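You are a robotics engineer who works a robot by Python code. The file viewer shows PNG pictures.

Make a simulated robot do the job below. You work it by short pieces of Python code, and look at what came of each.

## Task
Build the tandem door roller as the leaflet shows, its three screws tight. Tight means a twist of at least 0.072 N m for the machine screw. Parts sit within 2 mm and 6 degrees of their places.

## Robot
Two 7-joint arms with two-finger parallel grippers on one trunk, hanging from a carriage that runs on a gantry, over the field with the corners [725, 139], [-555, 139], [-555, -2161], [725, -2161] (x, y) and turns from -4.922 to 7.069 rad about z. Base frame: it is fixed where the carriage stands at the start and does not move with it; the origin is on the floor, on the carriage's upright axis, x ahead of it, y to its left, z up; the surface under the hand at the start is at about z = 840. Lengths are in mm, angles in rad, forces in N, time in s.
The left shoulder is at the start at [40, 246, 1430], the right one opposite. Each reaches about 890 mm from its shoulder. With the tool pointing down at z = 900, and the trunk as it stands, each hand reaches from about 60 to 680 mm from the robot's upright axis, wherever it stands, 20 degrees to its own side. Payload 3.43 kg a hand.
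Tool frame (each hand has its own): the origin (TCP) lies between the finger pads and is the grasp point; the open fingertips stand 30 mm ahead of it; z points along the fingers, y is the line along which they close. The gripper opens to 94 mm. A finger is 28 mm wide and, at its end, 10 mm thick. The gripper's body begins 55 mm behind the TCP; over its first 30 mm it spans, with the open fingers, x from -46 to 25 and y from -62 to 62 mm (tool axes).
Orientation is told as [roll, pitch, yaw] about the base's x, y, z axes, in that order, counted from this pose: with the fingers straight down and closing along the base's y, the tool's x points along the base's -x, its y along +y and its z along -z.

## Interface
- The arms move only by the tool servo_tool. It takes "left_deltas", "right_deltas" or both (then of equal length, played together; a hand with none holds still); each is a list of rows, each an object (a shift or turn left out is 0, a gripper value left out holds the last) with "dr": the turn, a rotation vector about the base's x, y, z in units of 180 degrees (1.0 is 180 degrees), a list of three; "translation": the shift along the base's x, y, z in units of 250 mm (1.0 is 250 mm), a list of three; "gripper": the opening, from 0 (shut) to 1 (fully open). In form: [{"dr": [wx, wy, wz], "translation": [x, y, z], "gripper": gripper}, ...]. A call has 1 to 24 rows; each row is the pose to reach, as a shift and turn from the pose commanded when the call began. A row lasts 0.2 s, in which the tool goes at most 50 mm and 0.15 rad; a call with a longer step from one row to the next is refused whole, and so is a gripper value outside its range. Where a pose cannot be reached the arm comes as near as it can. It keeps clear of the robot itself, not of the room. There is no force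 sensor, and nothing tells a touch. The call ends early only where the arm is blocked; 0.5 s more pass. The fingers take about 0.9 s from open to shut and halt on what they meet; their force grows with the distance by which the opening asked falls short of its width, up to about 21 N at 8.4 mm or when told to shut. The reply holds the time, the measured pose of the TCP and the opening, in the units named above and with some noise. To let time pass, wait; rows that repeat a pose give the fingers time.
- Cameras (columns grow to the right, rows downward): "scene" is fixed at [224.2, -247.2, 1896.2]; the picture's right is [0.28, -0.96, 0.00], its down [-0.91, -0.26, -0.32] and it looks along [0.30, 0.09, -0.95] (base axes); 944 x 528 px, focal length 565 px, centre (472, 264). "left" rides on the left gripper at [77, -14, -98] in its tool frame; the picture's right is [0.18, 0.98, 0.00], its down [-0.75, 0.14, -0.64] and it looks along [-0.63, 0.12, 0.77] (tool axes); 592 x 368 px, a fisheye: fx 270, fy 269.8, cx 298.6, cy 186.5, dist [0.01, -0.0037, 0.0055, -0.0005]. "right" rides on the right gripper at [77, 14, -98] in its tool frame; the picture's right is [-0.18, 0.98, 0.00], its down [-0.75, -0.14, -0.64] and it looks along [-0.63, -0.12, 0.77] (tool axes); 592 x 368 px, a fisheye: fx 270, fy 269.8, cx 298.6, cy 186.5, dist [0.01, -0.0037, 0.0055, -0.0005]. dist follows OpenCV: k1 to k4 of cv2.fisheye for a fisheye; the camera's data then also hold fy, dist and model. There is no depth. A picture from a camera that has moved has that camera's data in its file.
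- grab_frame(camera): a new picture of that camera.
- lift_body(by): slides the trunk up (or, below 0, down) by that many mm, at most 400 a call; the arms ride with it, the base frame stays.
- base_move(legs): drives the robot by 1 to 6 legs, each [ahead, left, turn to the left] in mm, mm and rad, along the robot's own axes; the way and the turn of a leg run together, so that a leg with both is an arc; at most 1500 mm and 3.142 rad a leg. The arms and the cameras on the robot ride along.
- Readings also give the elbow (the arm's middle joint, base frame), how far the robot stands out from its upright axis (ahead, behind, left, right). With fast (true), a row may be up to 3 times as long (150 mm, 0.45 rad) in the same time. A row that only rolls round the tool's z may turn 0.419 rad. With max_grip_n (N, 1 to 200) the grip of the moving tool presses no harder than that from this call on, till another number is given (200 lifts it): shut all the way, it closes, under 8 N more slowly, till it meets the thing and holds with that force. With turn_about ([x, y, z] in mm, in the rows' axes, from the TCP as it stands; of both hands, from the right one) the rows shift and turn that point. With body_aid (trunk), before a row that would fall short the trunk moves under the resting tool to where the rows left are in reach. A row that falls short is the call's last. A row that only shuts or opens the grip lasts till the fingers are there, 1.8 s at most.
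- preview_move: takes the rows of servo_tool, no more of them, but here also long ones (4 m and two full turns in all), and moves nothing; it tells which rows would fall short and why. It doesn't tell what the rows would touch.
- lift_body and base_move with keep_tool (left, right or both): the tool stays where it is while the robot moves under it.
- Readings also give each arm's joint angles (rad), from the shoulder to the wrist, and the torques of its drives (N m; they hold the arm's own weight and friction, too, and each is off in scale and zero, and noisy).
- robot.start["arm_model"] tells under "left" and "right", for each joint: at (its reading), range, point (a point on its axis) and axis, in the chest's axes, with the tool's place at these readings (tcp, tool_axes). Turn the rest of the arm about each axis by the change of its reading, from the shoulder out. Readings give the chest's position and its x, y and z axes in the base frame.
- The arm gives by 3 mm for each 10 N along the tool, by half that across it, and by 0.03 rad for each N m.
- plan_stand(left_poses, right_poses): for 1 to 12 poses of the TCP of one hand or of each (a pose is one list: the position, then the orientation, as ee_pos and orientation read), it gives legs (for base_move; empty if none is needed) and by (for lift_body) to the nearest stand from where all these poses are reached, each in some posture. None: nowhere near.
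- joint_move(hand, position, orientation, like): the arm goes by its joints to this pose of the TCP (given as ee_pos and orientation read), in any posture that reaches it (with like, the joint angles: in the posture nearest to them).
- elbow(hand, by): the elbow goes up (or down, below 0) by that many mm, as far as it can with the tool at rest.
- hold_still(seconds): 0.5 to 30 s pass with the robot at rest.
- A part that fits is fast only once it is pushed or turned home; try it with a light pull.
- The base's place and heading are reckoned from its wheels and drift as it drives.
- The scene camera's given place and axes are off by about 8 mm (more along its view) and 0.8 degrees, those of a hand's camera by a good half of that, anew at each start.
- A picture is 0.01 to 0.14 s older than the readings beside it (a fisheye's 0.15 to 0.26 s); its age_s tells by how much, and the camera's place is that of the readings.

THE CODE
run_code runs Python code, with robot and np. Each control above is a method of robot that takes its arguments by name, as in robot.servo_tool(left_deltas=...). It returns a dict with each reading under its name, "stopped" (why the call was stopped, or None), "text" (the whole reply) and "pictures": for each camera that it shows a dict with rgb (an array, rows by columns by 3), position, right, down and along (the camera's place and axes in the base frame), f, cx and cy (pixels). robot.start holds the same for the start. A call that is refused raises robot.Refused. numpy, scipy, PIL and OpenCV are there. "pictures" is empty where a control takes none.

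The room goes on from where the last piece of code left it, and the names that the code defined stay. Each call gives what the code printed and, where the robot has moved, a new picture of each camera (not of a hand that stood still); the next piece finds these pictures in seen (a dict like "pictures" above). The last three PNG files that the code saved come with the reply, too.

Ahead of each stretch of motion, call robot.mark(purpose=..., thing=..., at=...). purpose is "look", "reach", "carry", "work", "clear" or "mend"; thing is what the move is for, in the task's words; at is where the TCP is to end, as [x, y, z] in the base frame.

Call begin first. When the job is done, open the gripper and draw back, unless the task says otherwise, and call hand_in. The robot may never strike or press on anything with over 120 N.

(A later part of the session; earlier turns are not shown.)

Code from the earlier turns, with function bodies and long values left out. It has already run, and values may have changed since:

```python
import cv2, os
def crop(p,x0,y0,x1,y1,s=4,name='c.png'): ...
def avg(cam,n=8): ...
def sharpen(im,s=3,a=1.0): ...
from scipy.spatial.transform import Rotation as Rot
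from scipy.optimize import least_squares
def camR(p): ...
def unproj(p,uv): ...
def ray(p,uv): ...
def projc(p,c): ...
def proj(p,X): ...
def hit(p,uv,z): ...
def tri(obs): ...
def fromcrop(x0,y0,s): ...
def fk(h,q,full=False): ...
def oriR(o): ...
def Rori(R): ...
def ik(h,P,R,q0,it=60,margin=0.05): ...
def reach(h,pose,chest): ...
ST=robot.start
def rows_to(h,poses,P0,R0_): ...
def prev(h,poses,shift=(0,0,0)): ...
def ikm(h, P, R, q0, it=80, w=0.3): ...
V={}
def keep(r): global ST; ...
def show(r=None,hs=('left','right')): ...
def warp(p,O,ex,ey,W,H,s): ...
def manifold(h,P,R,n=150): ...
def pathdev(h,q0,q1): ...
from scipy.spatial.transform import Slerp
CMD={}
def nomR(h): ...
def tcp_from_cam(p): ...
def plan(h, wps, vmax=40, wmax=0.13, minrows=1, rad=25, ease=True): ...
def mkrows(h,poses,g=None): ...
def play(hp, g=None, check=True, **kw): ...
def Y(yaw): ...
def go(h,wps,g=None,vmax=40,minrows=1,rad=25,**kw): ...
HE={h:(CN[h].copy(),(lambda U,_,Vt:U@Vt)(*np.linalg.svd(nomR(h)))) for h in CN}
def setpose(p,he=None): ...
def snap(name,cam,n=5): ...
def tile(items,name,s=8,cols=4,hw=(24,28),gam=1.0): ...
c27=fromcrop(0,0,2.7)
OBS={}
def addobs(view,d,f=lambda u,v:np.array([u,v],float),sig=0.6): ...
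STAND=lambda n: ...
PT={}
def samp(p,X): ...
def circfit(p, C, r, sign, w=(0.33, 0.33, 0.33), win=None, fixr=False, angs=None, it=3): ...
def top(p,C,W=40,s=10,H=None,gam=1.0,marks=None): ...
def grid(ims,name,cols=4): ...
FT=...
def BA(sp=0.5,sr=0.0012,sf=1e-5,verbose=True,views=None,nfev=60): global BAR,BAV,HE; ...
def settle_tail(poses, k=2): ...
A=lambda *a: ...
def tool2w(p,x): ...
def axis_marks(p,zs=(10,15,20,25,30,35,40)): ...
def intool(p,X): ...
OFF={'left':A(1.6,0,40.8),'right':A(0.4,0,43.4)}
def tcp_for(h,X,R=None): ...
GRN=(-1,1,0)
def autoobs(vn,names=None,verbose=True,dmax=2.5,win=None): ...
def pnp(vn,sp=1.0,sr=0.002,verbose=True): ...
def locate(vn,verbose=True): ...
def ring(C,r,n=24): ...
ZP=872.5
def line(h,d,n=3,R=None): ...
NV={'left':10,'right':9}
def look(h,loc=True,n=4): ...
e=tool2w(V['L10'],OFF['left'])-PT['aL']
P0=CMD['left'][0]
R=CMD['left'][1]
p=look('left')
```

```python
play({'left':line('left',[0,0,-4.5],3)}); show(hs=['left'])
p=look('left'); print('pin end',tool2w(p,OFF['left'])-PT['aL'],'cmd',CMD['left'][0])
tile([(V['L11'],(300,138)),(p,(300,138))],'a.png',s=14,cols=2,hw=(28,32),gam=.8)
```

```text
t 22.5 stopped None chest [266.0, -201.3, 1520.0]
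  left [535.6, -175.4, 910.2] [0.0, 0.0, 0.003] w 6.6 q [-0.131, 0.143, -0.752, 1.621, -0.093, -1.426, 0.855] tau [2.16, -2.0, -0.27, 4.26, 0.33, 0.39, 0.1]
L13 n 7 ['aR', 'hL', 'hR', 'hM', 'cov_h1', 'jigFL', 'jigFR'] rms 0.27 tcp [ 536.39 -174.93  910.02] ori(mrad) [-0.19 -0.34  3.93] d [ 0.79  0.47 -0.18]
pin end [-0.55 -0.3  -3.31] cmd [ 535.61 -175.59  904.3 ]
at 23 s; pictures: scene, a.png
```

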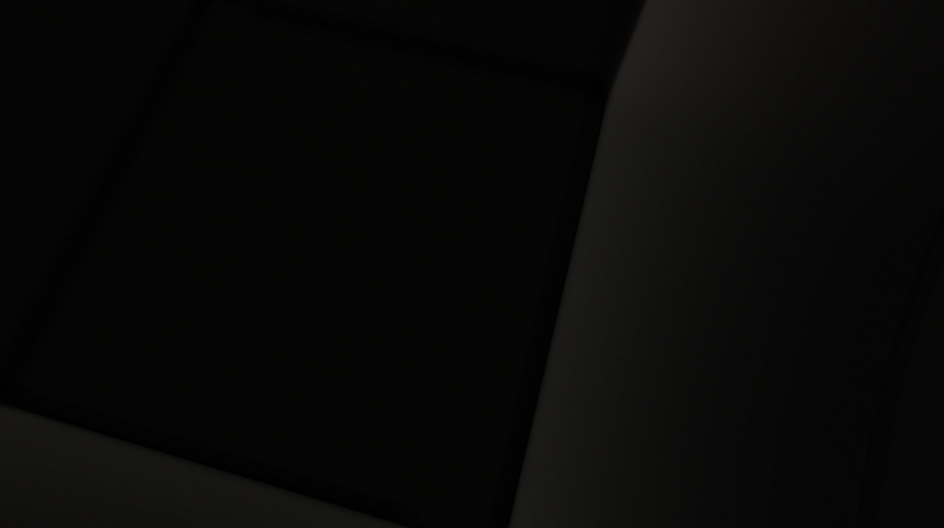

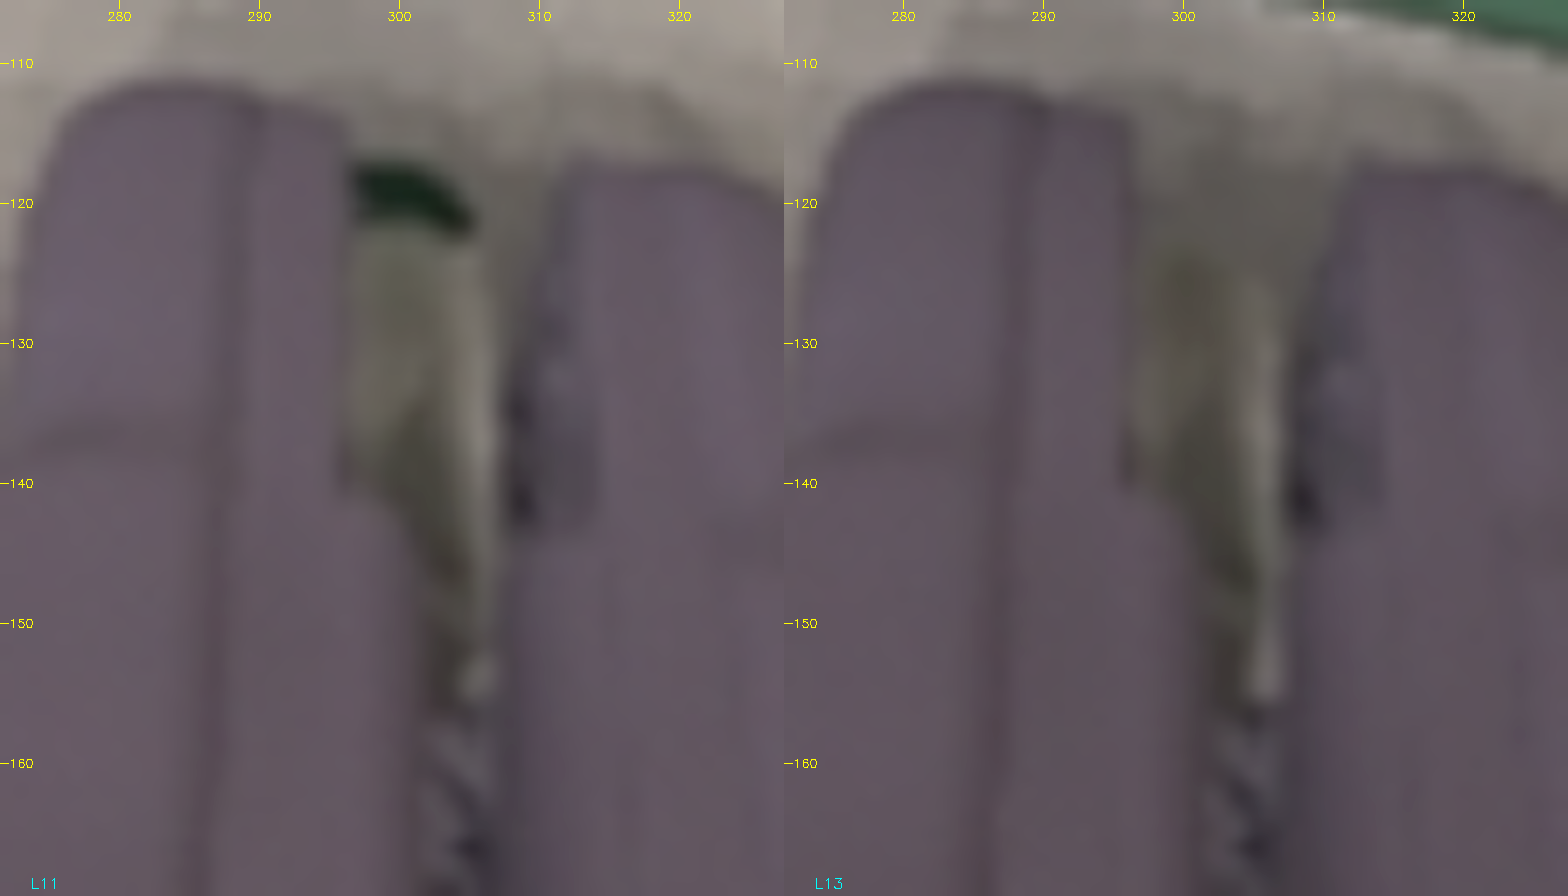

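```python
def force(h,r=None):
    # rough external force from joint torques (gravity fitted later)
    r=r or ST; return np.array(r[h+'_joint torques'])
robot.mark(purpose='work',thing='axle pin: light pull',at=[536.4,-174.9,912])
play({'left':line('left',[0,0,8.4],3)}); show(hs=['left'])
p=look('left'); print('pin end',tool2w(p,OFF['left'])-PT['aL'],'cmd',CMD['left'][0])
tile([(V['L13'],(300,138)),(p,(300,138))],'a.png',s=14,cols=2,hw=(28,32),gam=.8)
```

```text
t 23.4 stopped None chest [266.1, -201.8, 1519.8]
  left [536.0, -174.7, 912.4] [0.001, -0.003, 0.001] w 6.6 q [-0.133, 0.147, -0.754, 1.634, -0.091, -1.436, 0.855] tau [3.37, -4.32, -0.83, 9.44, 0.27, -0.49, 0.14]
L14 n 7 ['aR', 'hR', 'hM', 'cov_h1', 'jigBR', 'jigFL', 'jigFR'] rms 0.16 tcp [ 535.99 -174.62  910.94] ori(mrad) [-1.21 -3.5   3.1 ] d [-0.01  0.08 -1.46]
pin end [-0.82 -0.03 -2.4 ] cmd [ 535.61 -175.59  912.7 ]
at 23 s; pictures: scene, a.png
```

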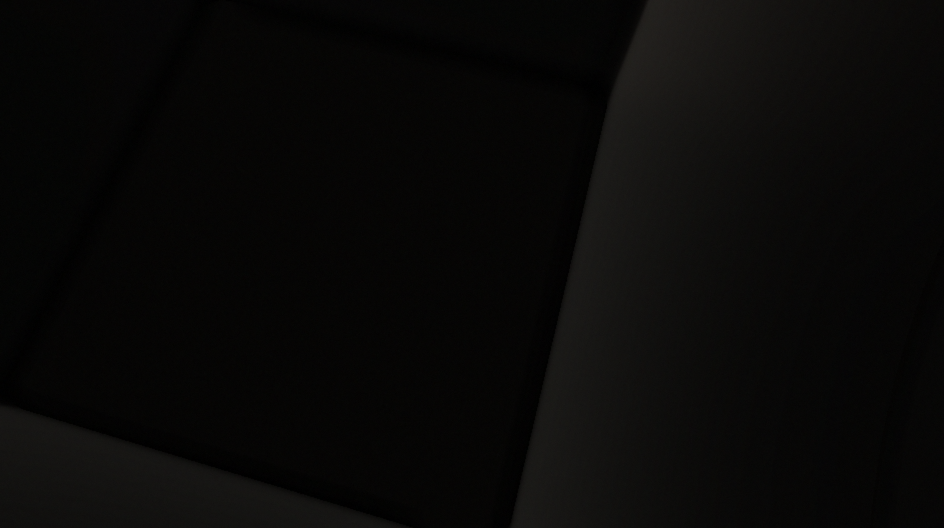

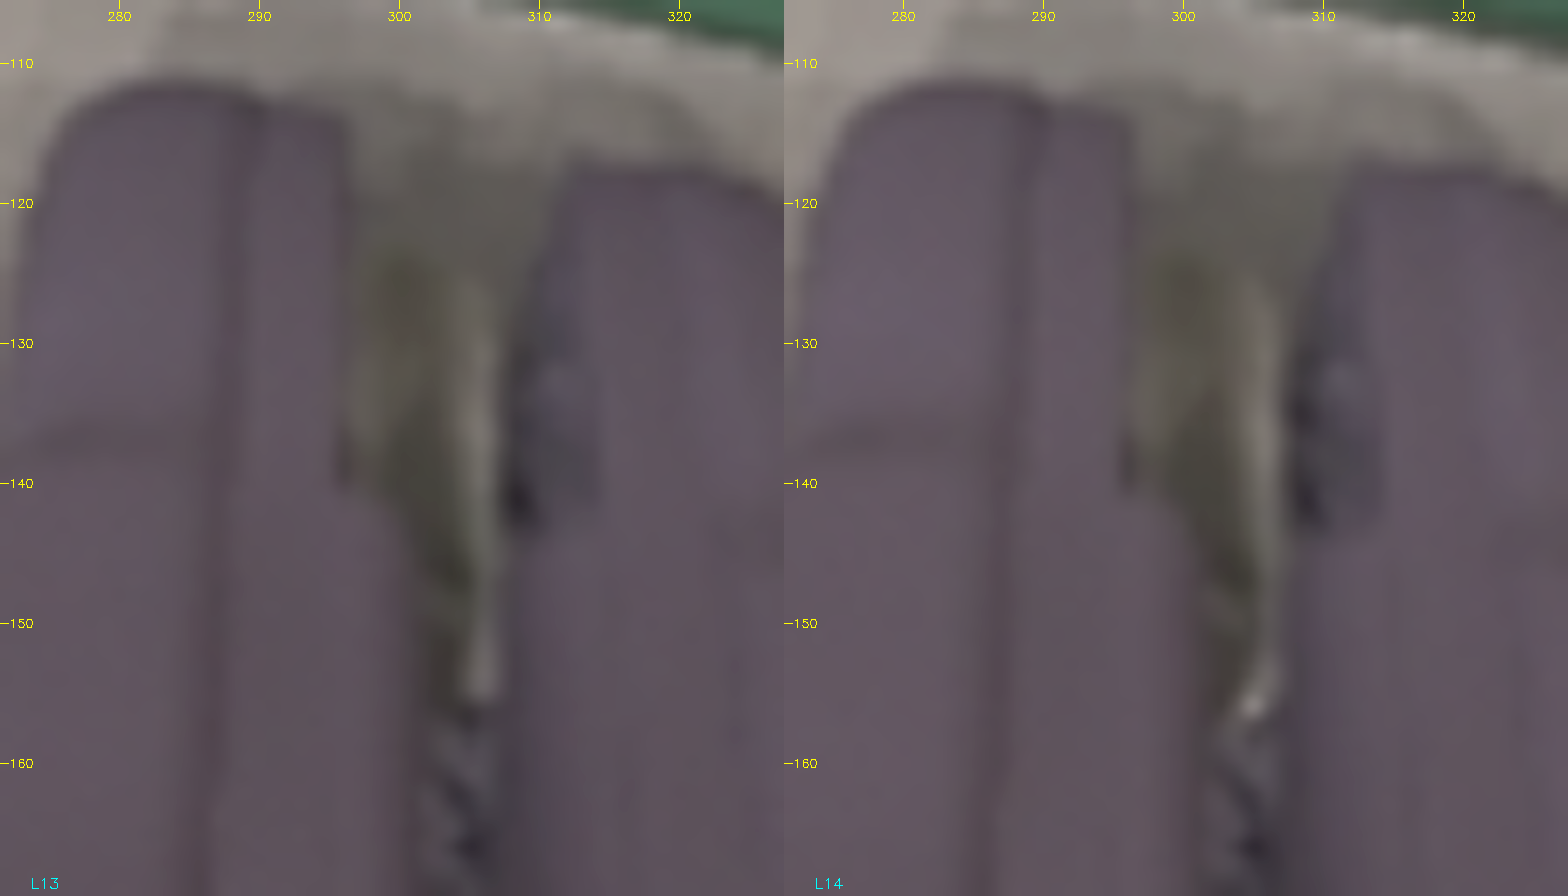

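```python
ims=[]
for vn in ['L10','L13','R9','R6']:
    p=V[vn]; C=PT['aR']; mk=np.r_[ring(C,4),ring(C-A(0,0,3),4)]
    ims.append(top(p,C,16,24,gam=.6)); 
for vn in ['L10','L13','R9','R6']:
    p=V[vn]; C=PT['aR']; mk=np.r_[ring(C,4),ring(C-A(0,0,3),4)]
    ims.append(top(p,C,16,24,gam=.6,marks=mk)); 
grid(ims,'a.png',4)
print({k:PT[k] for k in ['axle1','axle2','wash2','wash3','wash4','cov_a1','cov_m','boardFR','boardBR','boardFL','boardBL','sp2','blue_a','scr2','wheelB','wheelA']})
```

```text
{'axle1': array([528.46, 120.88, 873.83]), 'axle2': array([ 623.86, -391.04,  864.95]), 'wash2': array([483.05, 138.12, 848.27]), 'wash3': array([680.53, 153.1 , 841.51]), 'wash4': array([744.47, 140.14, 841.31]), 'cov_a1': array([ 782.44, -452.93,  841.64]), 'cov_m': array([ 817.4 , -462.91,  841.59]), 'boardFR': array([446.16, -35.58, 846.27]), 'boardBR': array([665.3 , -34.85, 844.56]), 'boardFL': array([445.13, 213.87, 846.59]), 'boardBL': array([664.98, 214.62, 846.26]), 'sp2': array([ 632.09, -304.86,  854.76]), 'blue_a': array([ 642.76, -344.36,  854.35]), 'scr2': array([ 652.31, -103.15,  866.21]), 'wheelB': array([580.95,  48.42, 858.43]), 'wheelA': array([569.49, -32.69, 858.19])}
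at 23 s; pictures: a.png
```

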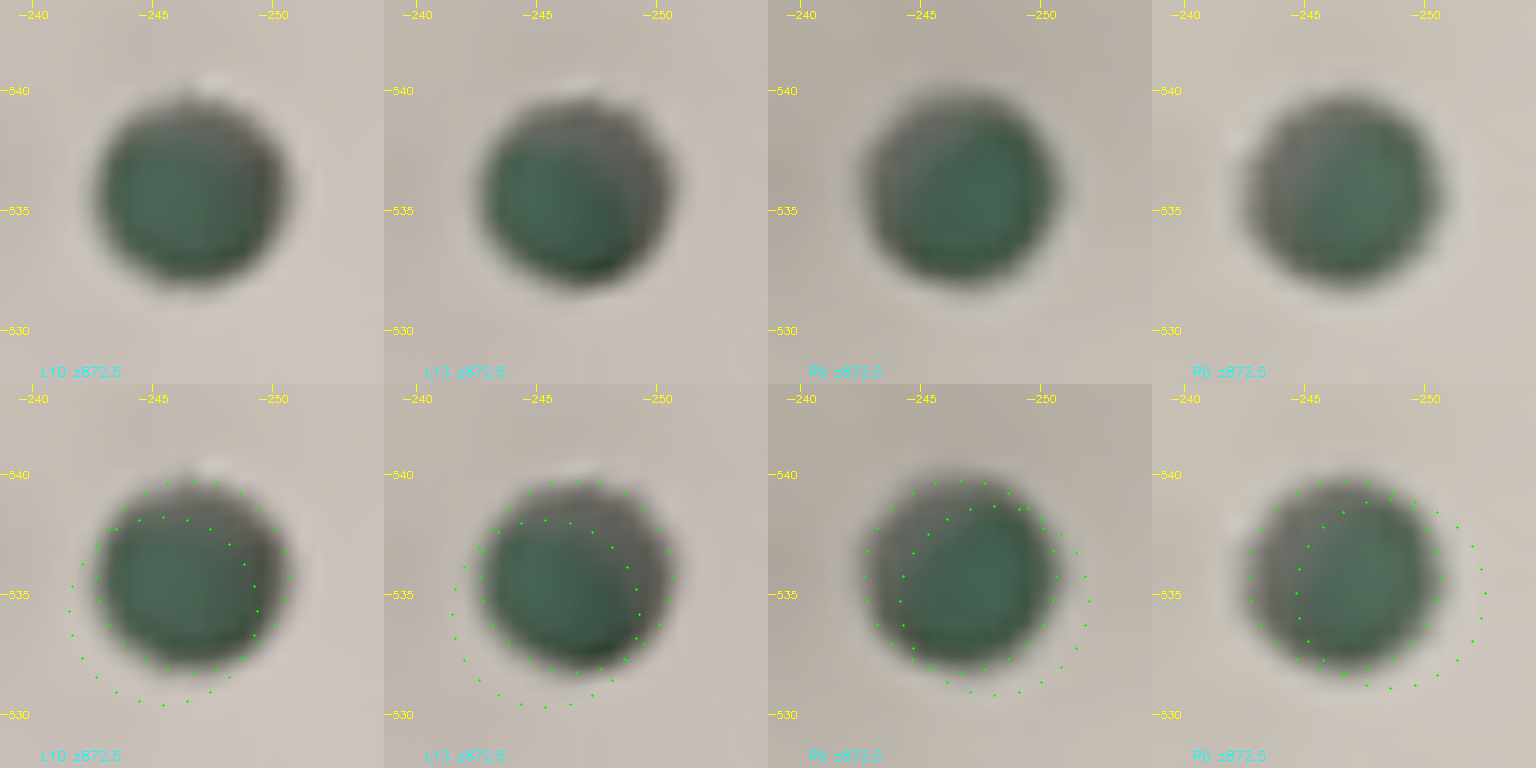

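```python
OFF['right']=A(0.5,0,43.6)
robot.mark(purpose='clear',thing='axle pin',at=[535.6,-175.6,911])
P0=CMD['left'][0]
play({'left':[(P0+A(0.3,0.5,-1.5),Y(0))]*2},{'left':18})
T=tcp_for('right',[*PT['aR'][:2],ZP+4]); W=A(*PT['wash2'][:2],892)
robot.mark(purpose='carry',thing='axle pin',at=[float(x) for x in T])
pl=plan('left',[(A(535.9,-175.1,945),Y(0)),(A(W[0],W[1],930),Y(0)),(W,Y(0))],rad=20)
pr_=plan('right',[(A(T[0],T[1],945),Y(0)),(T,Y(0))],vmax=18,rad=15)
pr_=[CMD['right']]*2+settle_tail(pr_)
pl=settle_tail(pl)
play({'left':pl,'right':pr_},{'left':[18,18,18,36]}); show()
pL=look('left'); pR=look('right')
print('pin end',tool2w(pR,OFF['right'])-PT['aR'],'wash2 in tool',intool(pL,PT['wash2']))
p=pR; tile([(p,(288,150),proj(p,np.r_[ring(PT['aR'],4),ring(tool2w(p,OFF['right']),3)])),(p,proj(p,PT['aL']+A(0,0,12)),proj(p,np.r_[ring(PT['aL'],4),ring(PT['aL']+A(0,0,23),3)]))],'a.png',s=14,cols=2,hw=(28,28),gam=.8)
```

```text
t 27.1 stopped None chest [266.1, -201.6, 1520.2]
  left [483.9, 138.2, 892.9] [-0.001, -0.005, 0.003] w 35.5 q [-0.513, -0.002, 0.36, 1.789, -0.581, -1.25, 0.241] tau [-1.75, 3.37, 1.0, 7.27, 0.29, -0.2, 0.1]
  right [536.9, -246.6, 921.2] [-0.003, 0.0, 0.003] w 6.4 q [0.852, 0.3, -1.831, 1.588, -1.073, -0.688, 2.772] tau [13.39, -2.74, 5.77, 4.55, -0.03, 0.15, 0.04]
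L15 n 0 [] rms nan tcp [483.9 138.2 892.9] ori(mrad) [-1. -5.  3.] d [0. 0. 0.]
R10 n 7 ['hL', 'hR', 'hM', 'jigBL', 'jigBR', 'jigFL', 'jigFR'] rms 0.22 tcp [ 537.82 -246.91  919.64] ori(mrad) [-3.61 -0.39  5.08] d [-0.01 -0.73 -0.9 ]
pin end [ 1.56 -0.42  3.57] wash2 in tool [ 1.07 -0.03 44.63]
at 27 s; pictures: scene, right, left, a.png
```

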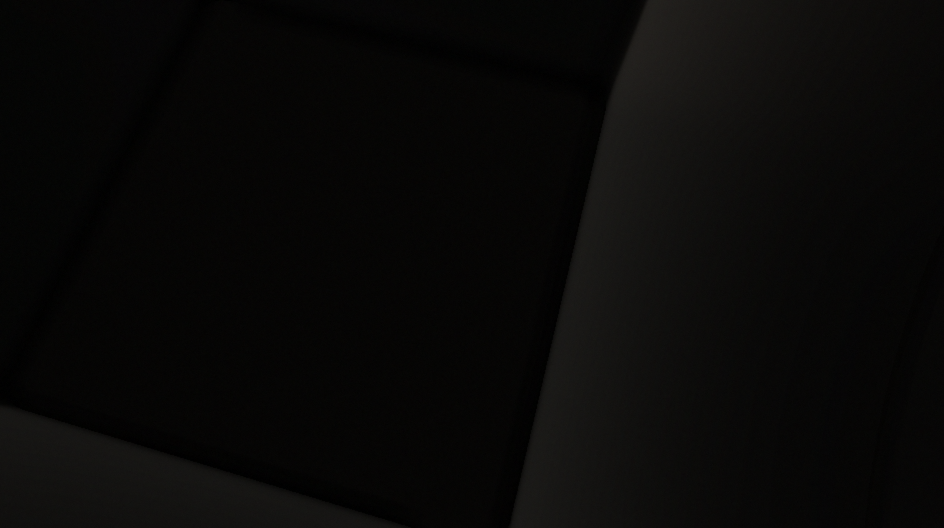

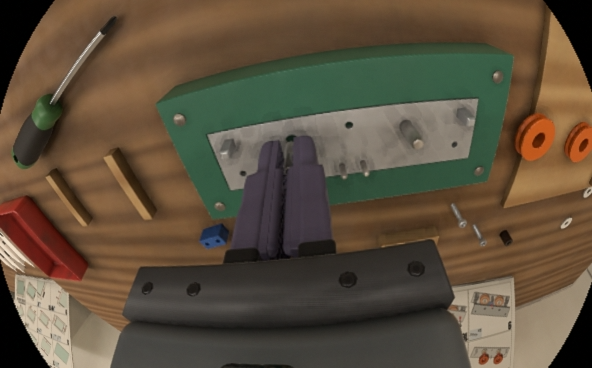

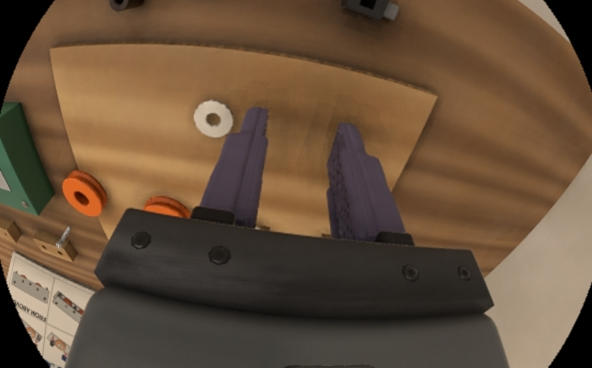

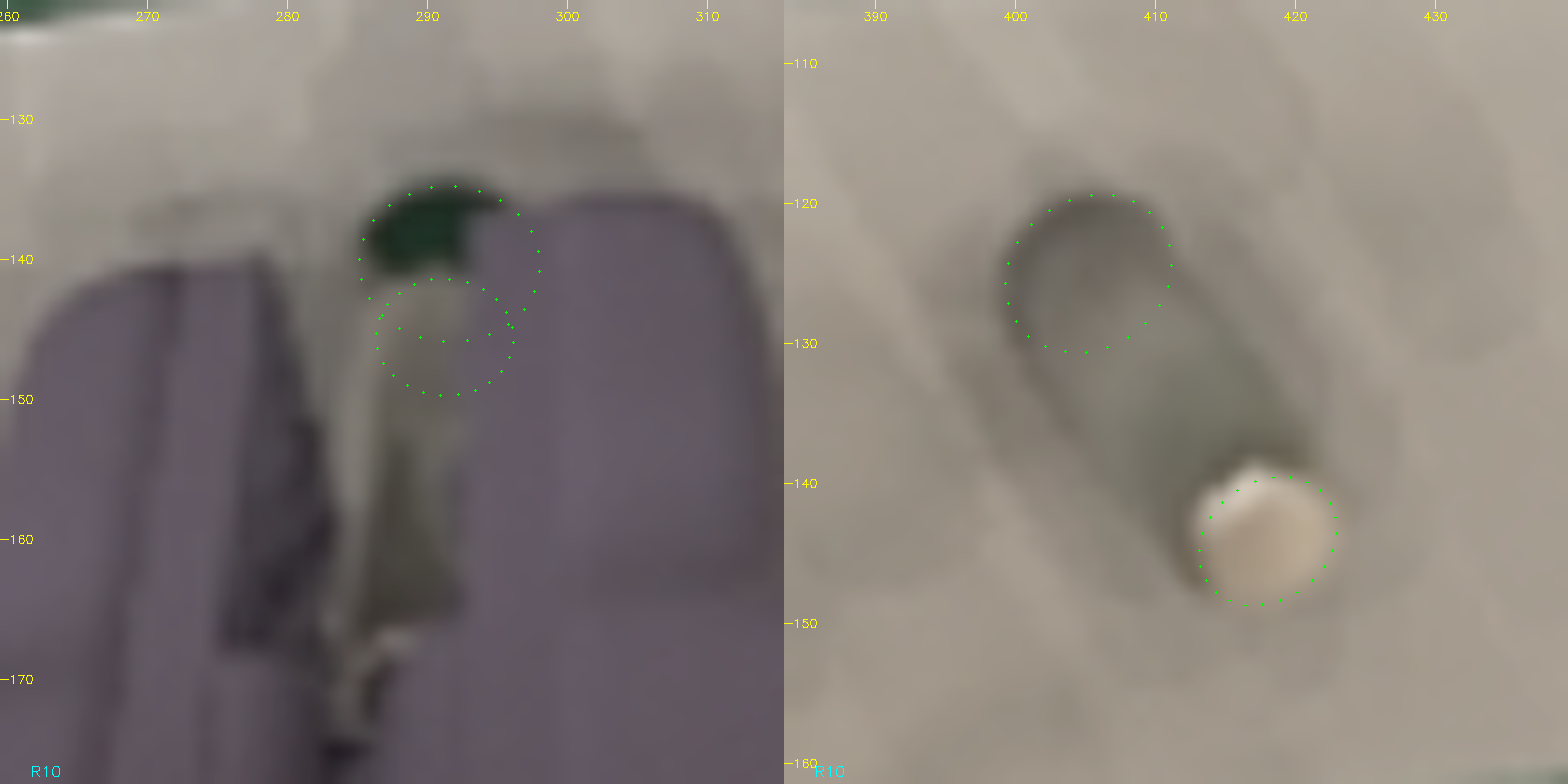

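```python
for k in OBS:
    if k[1]=='wash2': print(k[0],hit(V[k[0]],OBS[k][0],848.5))
for vn in ['L10','L11','L12','L13','L14']:
    pass
print('now',hit(pL,(213,119),848.5))
grid([top(V[v],[530,100,848.5],240,2.1,240) for v in ['L1','L7','L10','L14','L15','R10']],'a.png',3)
crop(pL,0,0,592,260,2.7,'b.png')
```

```text
S1 [483.1 138.7 848.5]
R1 [482.56 139.63 848.5 ]
L7 [482.93 138.09 848.5 ]
L5 [482.92 138.06 848.5 ]
L6 [483.   138.07 848.5 ]
L9 [483.02 138.03 848.5 ]
L8 [483.06 138.09 848.5 ]
now [488.55  88.26 848.5 ]
at 27 s; pictures: a.png, b.png
```

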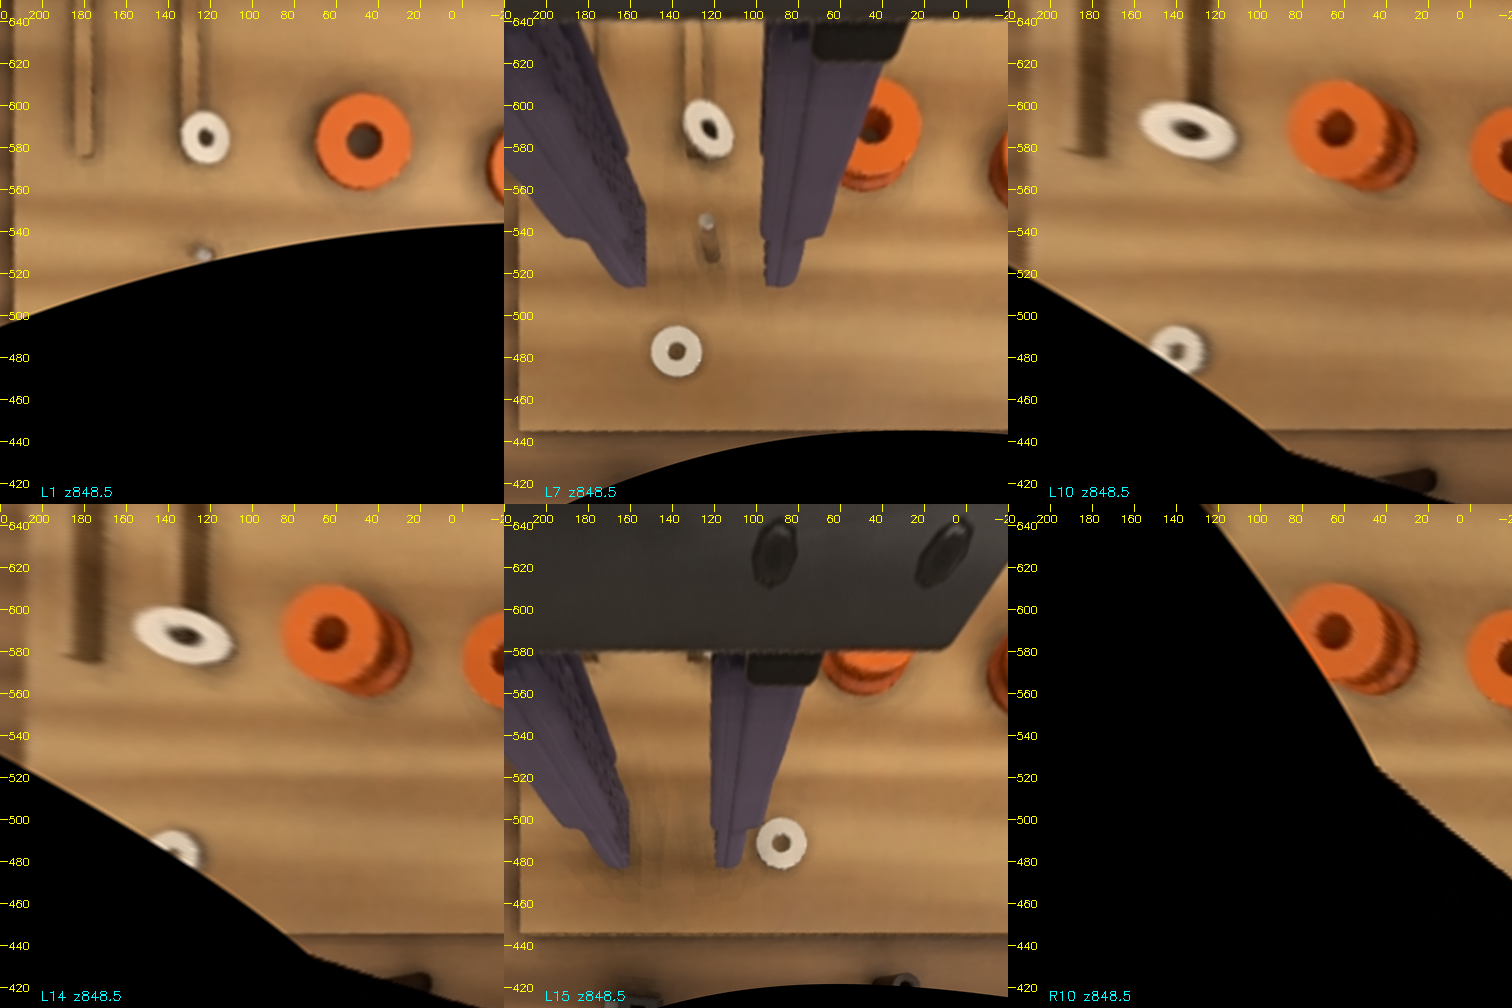

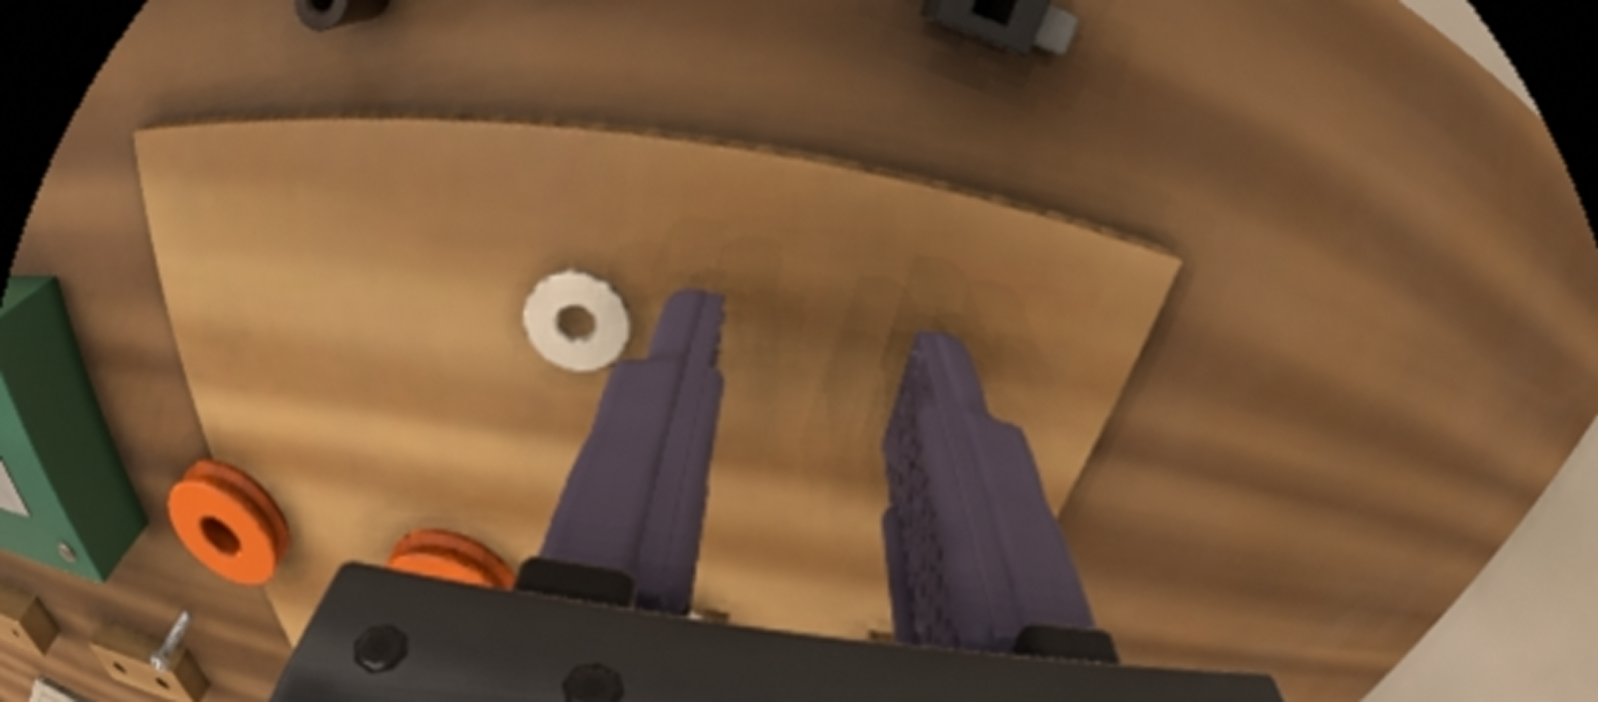

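```python
FT.pop('wash2'); FT.pop('aL')
c=circfit(pL,[488.5,88.3,848.5],12,-1,w=(0,0,1)); print(c['C'],c['r'],c['mad']); W=c['C']
PT['wash2b']=W.copy(); OBS[(pL['name'],'wash2b')]=(proj(pL,W),.2)
e=tool2w(pR,OFF['right'])-PT['aR']
robot.mark(purpose='reach',thing='washer',at=[float(W[0]),float(W[1]),885])
d=-intool(pL,W)*A(1,-1,0)
pl=settle_tail(plan('left',[(CMD['left'][0]+d+A(0,0,-6),Y(0))]))
play({'left':pl,'right':line('right',[-e[0],-e[1],-2.4],4)}); show()
pL=look('left'); pR=look('right')
c=circfit(pL,W,12,-1,w=(0,0,1)); print(c['C'],c['r'],c['mad'],c['inl'],'in tool',intool(pL,c['C']))
print('pin end',tool2w(pR,OFF['right'])-PT['aR'])
p=pR; tile([(p,(288,150),proj(p,np.r_[ring(PT['aR'],4),ring(tool2w(p,OFF['right']),3)])),(pL,(300,125),proj(pL,c['E']))],'a.png',s=12,cols=2,hw=(32,32),gam=.8)
```

```text
[488.73  88.05 848.5 ] 11.920746285196273 0.12748053734991152
t 28.4 stopped None chest [266.0, -201.6, 1520.2]
  left [488.0, 88.4, 886.9] [-0.001, -0.003, 0.003] w 35.5 q [-0.543, 0.066, 0.14, 1.798, -0.401, -1.237, 0.297] tau [-1.69, 1.98, 0.81, 7.52, 0.15, -0.25, 0.05]
  right [534.4, -245.4, 917.3] [-0.003, 0.0, 0.003] w 6.4 q [0.846, 0.297, -1.834, 1.581, -1.066, -0.689, 2.766] tau [13.7, -2.93, 6.0, 4.55, 0.02, 0.15, 0.06]
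L16 n 1 ['hL'] rms 0.01 tcp [487.88  88.5  886.54] ori(mrad) [-0.68 -2.9   2.92] d [-0.12  0.1  -0.36]
R11 n 6 ['hL', 'hR', 'hM', 'jigBL', 'jigBR', 'jigFR'] rms 0.19 tcp [ 536.51 -245.92  918.06] ori(mrad) [-3.59 -0.31  4.81] d [ 1.17 -0.94  1.43]
[488.4   87.23 848.5 ] 12.078552813273616 0.18482486718447505 0.7777777777777778 in tool [-0.41 -1.25 38.05]
pin end [0.24 0.57 2.  ]
at 28 s; pictures: scene, left, a.png
```

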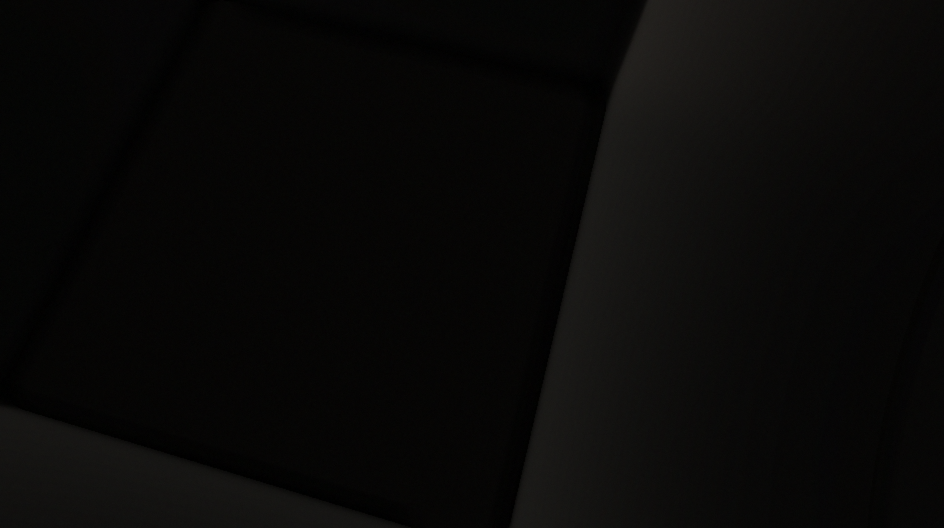

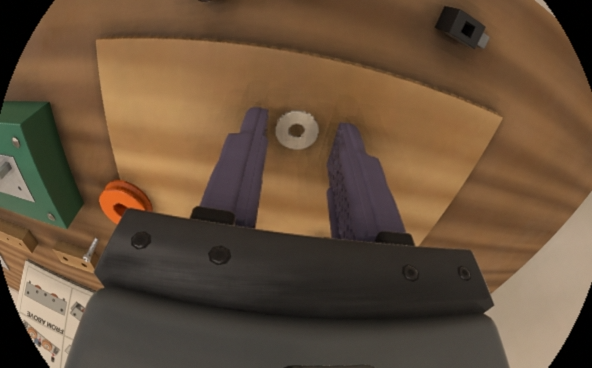

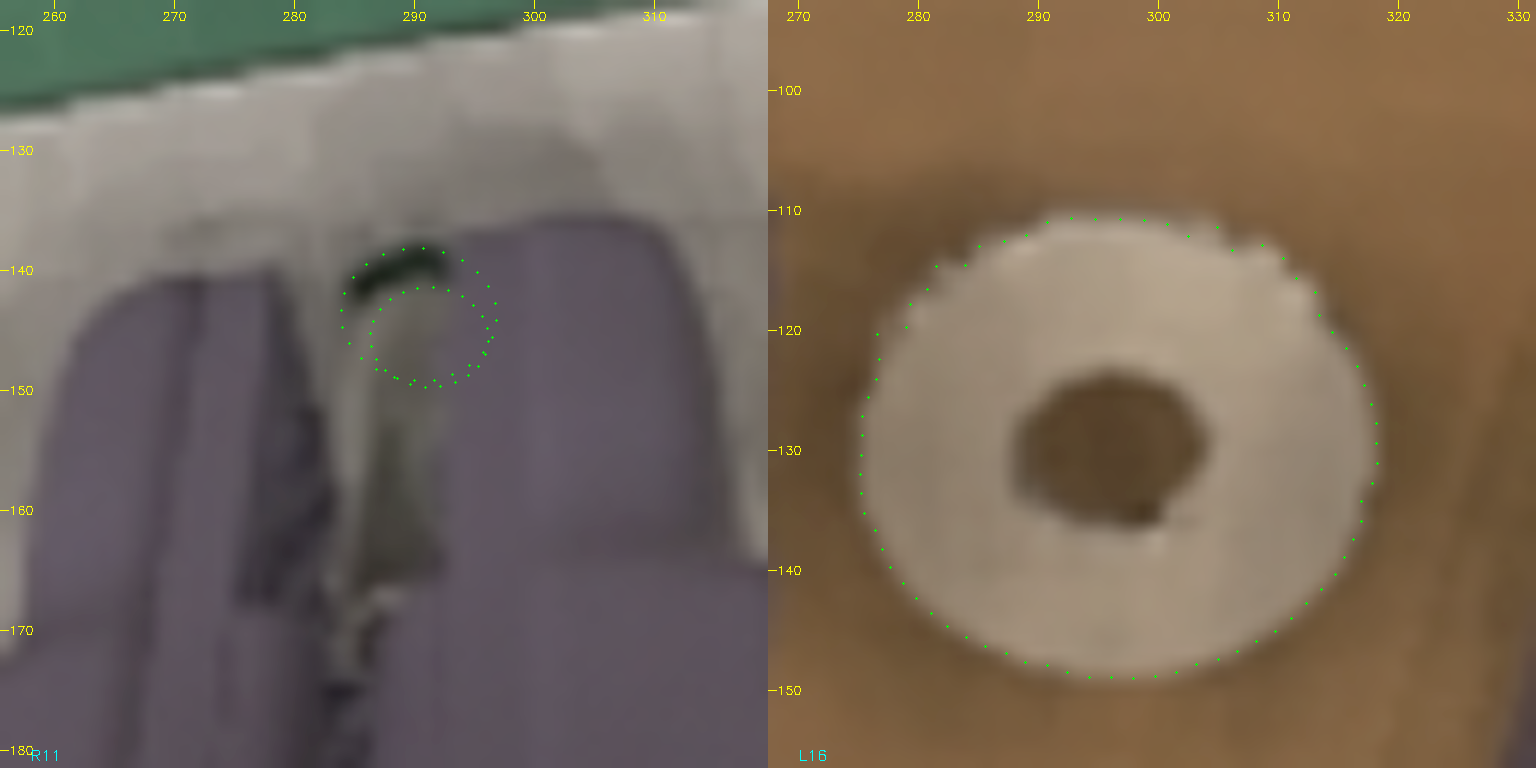

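```python
robot.mark(purpose='work',thing='axle pin',at=[536.3,-246.5,913])
P0=CMD['right'][0]; R=CMD['right'][1]
pr_=[(P0+A(-.1,-.3,-z),R) for z in [1.5,3.5,6.5,9.3,10.3]]
play({'left':line('left',[0.4,-1.2,-10.8],4),'right':pr_}); show()
pL=look('left'); pR=look('right')
c=circfit(pL,W,12,-1,w=(0,0,1)); print(c['C'],c['r'],c['mad'],c['inl'],'in tool',intool(pL,c['C']),'cmd',CMD['left'][0])
print('pin end',tool2w(pR,OFF['right'])-PT['aR'],'cmd',CMD['right'][0])
p=pR; tile([(p,(288,150),proj(p,np.r_[ring(PT['aR'],4),ring(tool2w(p,OFF['right']),3)])),(pL,(300,135),proj(pL,c['E']))],'a.png',s=9,cols=2,hw=(42,32),gam=.8)
```

```text
t 29.5 stopped None chest [266.2, -201.8, 1520.4]
  left [488.3, 87.9, 876.4] [0.002, 0.0, 0.005] w 35.5 q [-0.532, 0.079, 0.122, 1.768, -0.384, -1.222, 0.297] tau [-0.98, 1.73, 0.54, 6.0, 0.33, 0.29, 0.07]
  right [535.8, -246.3, 913.2] [-0.003, -0.002, 0.004] w 6.5 q [0.838, 0.295, -1.838, 1.564, -1.045, -0.691, 2.745] tau [10.13, -2.43, 3.47, 2.41, 0.44, 0.41, 0.09]
L17 n 0 [] rms nan tcp [488.3  87.9 876.4] ori(mrad) [2. 0. 5.] d [0. 0. 0.]
R12 n 6 ['hL', 'hR', 'hM', 'jigBR', 'jigFL', 'jigFR'] rms 0.31 tcp [ 536.21 -246.46  912.47] ori(mrad) [-3.12 -2.65  6.44] d [-0.53 -0.57 -0.06]
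[487.15  87.49 848.5 ] 11.80363456874748 0.21364248932562285 0.7638888888888888 in tool [ 1.15 -0.46 27.9 ] cmd [487.91  86.8  875.2 ]
pin end [ 0.04  0.05 -3.59] cmd [ 534.62 -246.53  907.4 ]
at 30 s; pictures: scene, right, left, a.png
```

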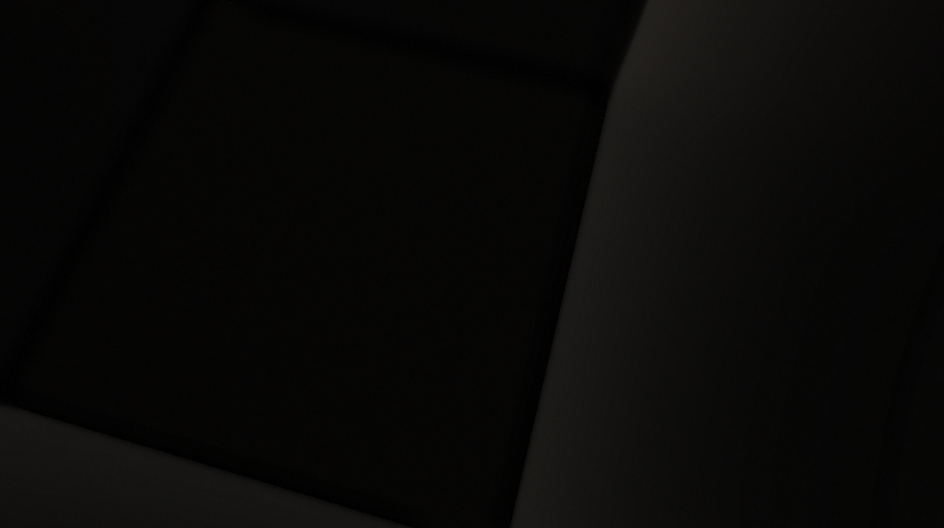

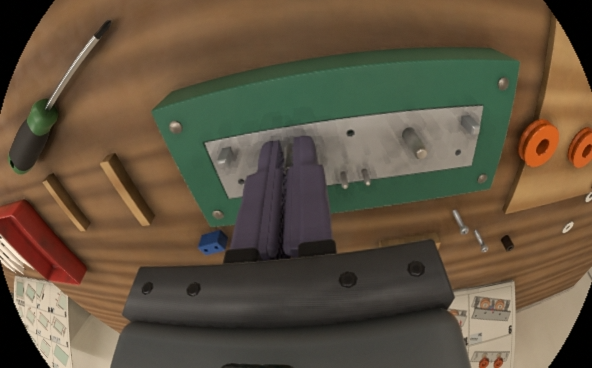

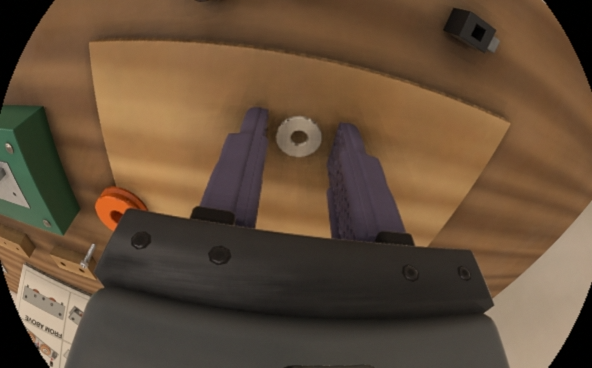

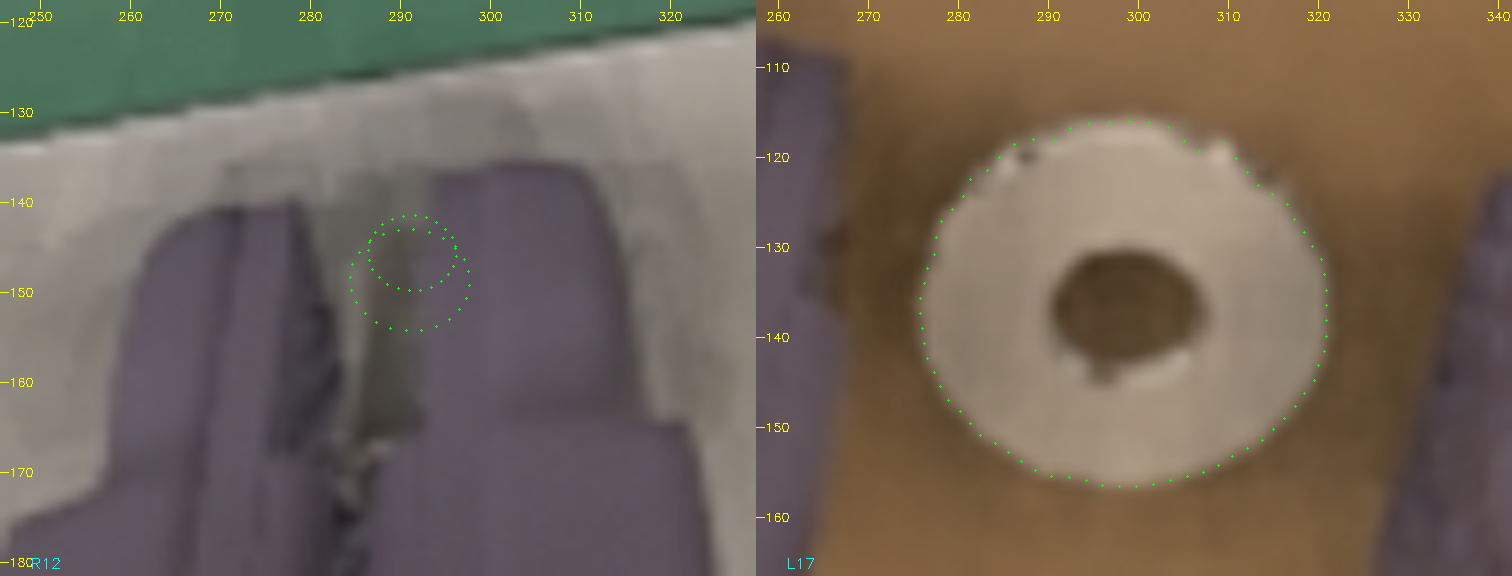

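```python
for vn in ['L15','L16','L17']:
    p=V[vn]; P,T_=fk('left',p['q']); print(vn,P+p['chest'],p['ee'],p['cmd'][0],Rori(T_)*1000)
for vn in ['L7','L8','L9','L10','L11','L12','L13','L14','R6','R7','R8','R9','R10','R11','R12']:
    p=V[vn]; P,T_=fk(p['cam'],p['q']); print(vn,'fk-vis',P+p['chest']-p['tcp'][0],'ee-vis',p['ee']-p['tcp'][0],'cmd-vis',p['cmd'][0]-p['tcp'][0],(Rori(T_)-Rori(p['tcp'][1]))*1000)
tile([(V['L16'],(97,45)),(V['L17'],(90,47)),(V['L16'],(495,120)),(V['L17'],(503,126)),(V['L16'],(462,28)),(V['L17'],(472,30)),(V['L16'],(30,170)),(V['L17'],(25,175))],'a.png',s=7,cols=4,hw=(28,28),gam=.8)
```

```text
L15 [484.01 136.86 892.85] [483.9 138.2 892.9] [483.05 138.12 892.  ] [-0.73 -3.73  0.98]
L16 [487.64  87.02 885.62] [488.   88.4 886.9] [487.51  88.   886.  ] [ 0.37 -3.36  2.13]
L17 [488.47  86.05 877.91] [488.3  87.9 876.4] [487.91  86.8  875.2 ] [ 1.13  0.59 -0.09]
L7 fk-vis [-0.62 -0.86 -0.99] ee-vis [-0.73  0.19  0.56] cmd-vis [-0.43 -0.61 -0.84] [ 0.29  1.13 -5.35]
L8 fk-vis [ 0.4  -0.34  0.11] ee-vis [ 0.74 -0.32  0.03] cmd-vis [-0.86 -0.52  0.03] [-0.53 -2.62 -5.14]
L9 fk-vis [-0.17 -0.49 -0.5 ] ee-vis [ 0.75 -0.32 -0.35] cmd-vis [-0.75 -0.52 -0.35] [ 1.05 -1.42 -5.19]
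L10 fk-vis [-1.2  -0.55 -1.08] ee-vis [-0.51  0.48 -0.78] cmd-vis [-0.51 -0.68  0.82] [ 1.17 -2.02 -4.51]
L11 fk-vis [-1.26 -0.7  -0.92] ee-vis [-0.99 -0.87 -0.72] cmd-vis [-1.18 -1.01 -0.02] [ 0.65 -1.32 -6.52]
L12 fk-vis [-1.3  -0.78 -0.78] ee-vis [-1.21 -0.68 -0.36] cmd-vis [-1.   -0.87 -2.16] [ 0.12 -2.28 -3.67]
L13 fk-vis [-0.96 -1.35 -0.87] ee-vis [-0.79 -0.47  0.18] cmd-vis [-0.78 -0.66 -5.72] [-0.34 -0.96 -3.76]
L14 fk-vis [-1.   -1.38  1.26] ee-vis [ 0.01 -0.08  1.46] cmd-vis [-0.38 -0.98  1.76] [ 3.11  1.45 -3.61]
R6 fk-vis [-2.35 -2.    0.32] ee-vis [-0.77 -0.26  1.38] cmd-vis [-0.97 -0.76  0.68] [ 0.15  3.36 -3.97]
R7 fk-vis [-1.66 -0.62  0.52] ee-vis [-1.24  0.2   0.45] cmd-vis [-0.84  0.9  -0.05] [ 2.54  2.17 -3.45]
R8 fk-vis [-1.07 -0.59  0.44] ee-vis [-1.29 -0.81  0.96] cmd-vis [-1.19  0.29  0.06] [ 1.89  0.53 -3.27]
R9 fk-vis [-1.2  -0.57  0.62] ee-vis [-0.21 -0.52  0.51] cmd-vis [-0.91 -0.22  0.21] [ 1.46  0.95 -4.34]
R10 fk-vis [-1.54 -0.92  0.44] ee-vis [-0.92  0.31  1.56] cmd-vis [-1.54  0.26  0.46] [ 1.54  1.95 -4.01]
R11 fk-vis [-2.61 -1.42 -0.95] ee-vis [-2.11  0.52 -0.76] cmd-vis [-1.79 -0.3  -0.36] [ 1.17  4.14 -2.77]
R12 fk-vis [-1.67 -1.18 -0.85] ee-vis [-0.41  0.16  0.73] cmd-vis [-1.58 -0.07 -5.07] [ 1.57  3.48 -4.11]
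at 30 s; pictures: a.png
```

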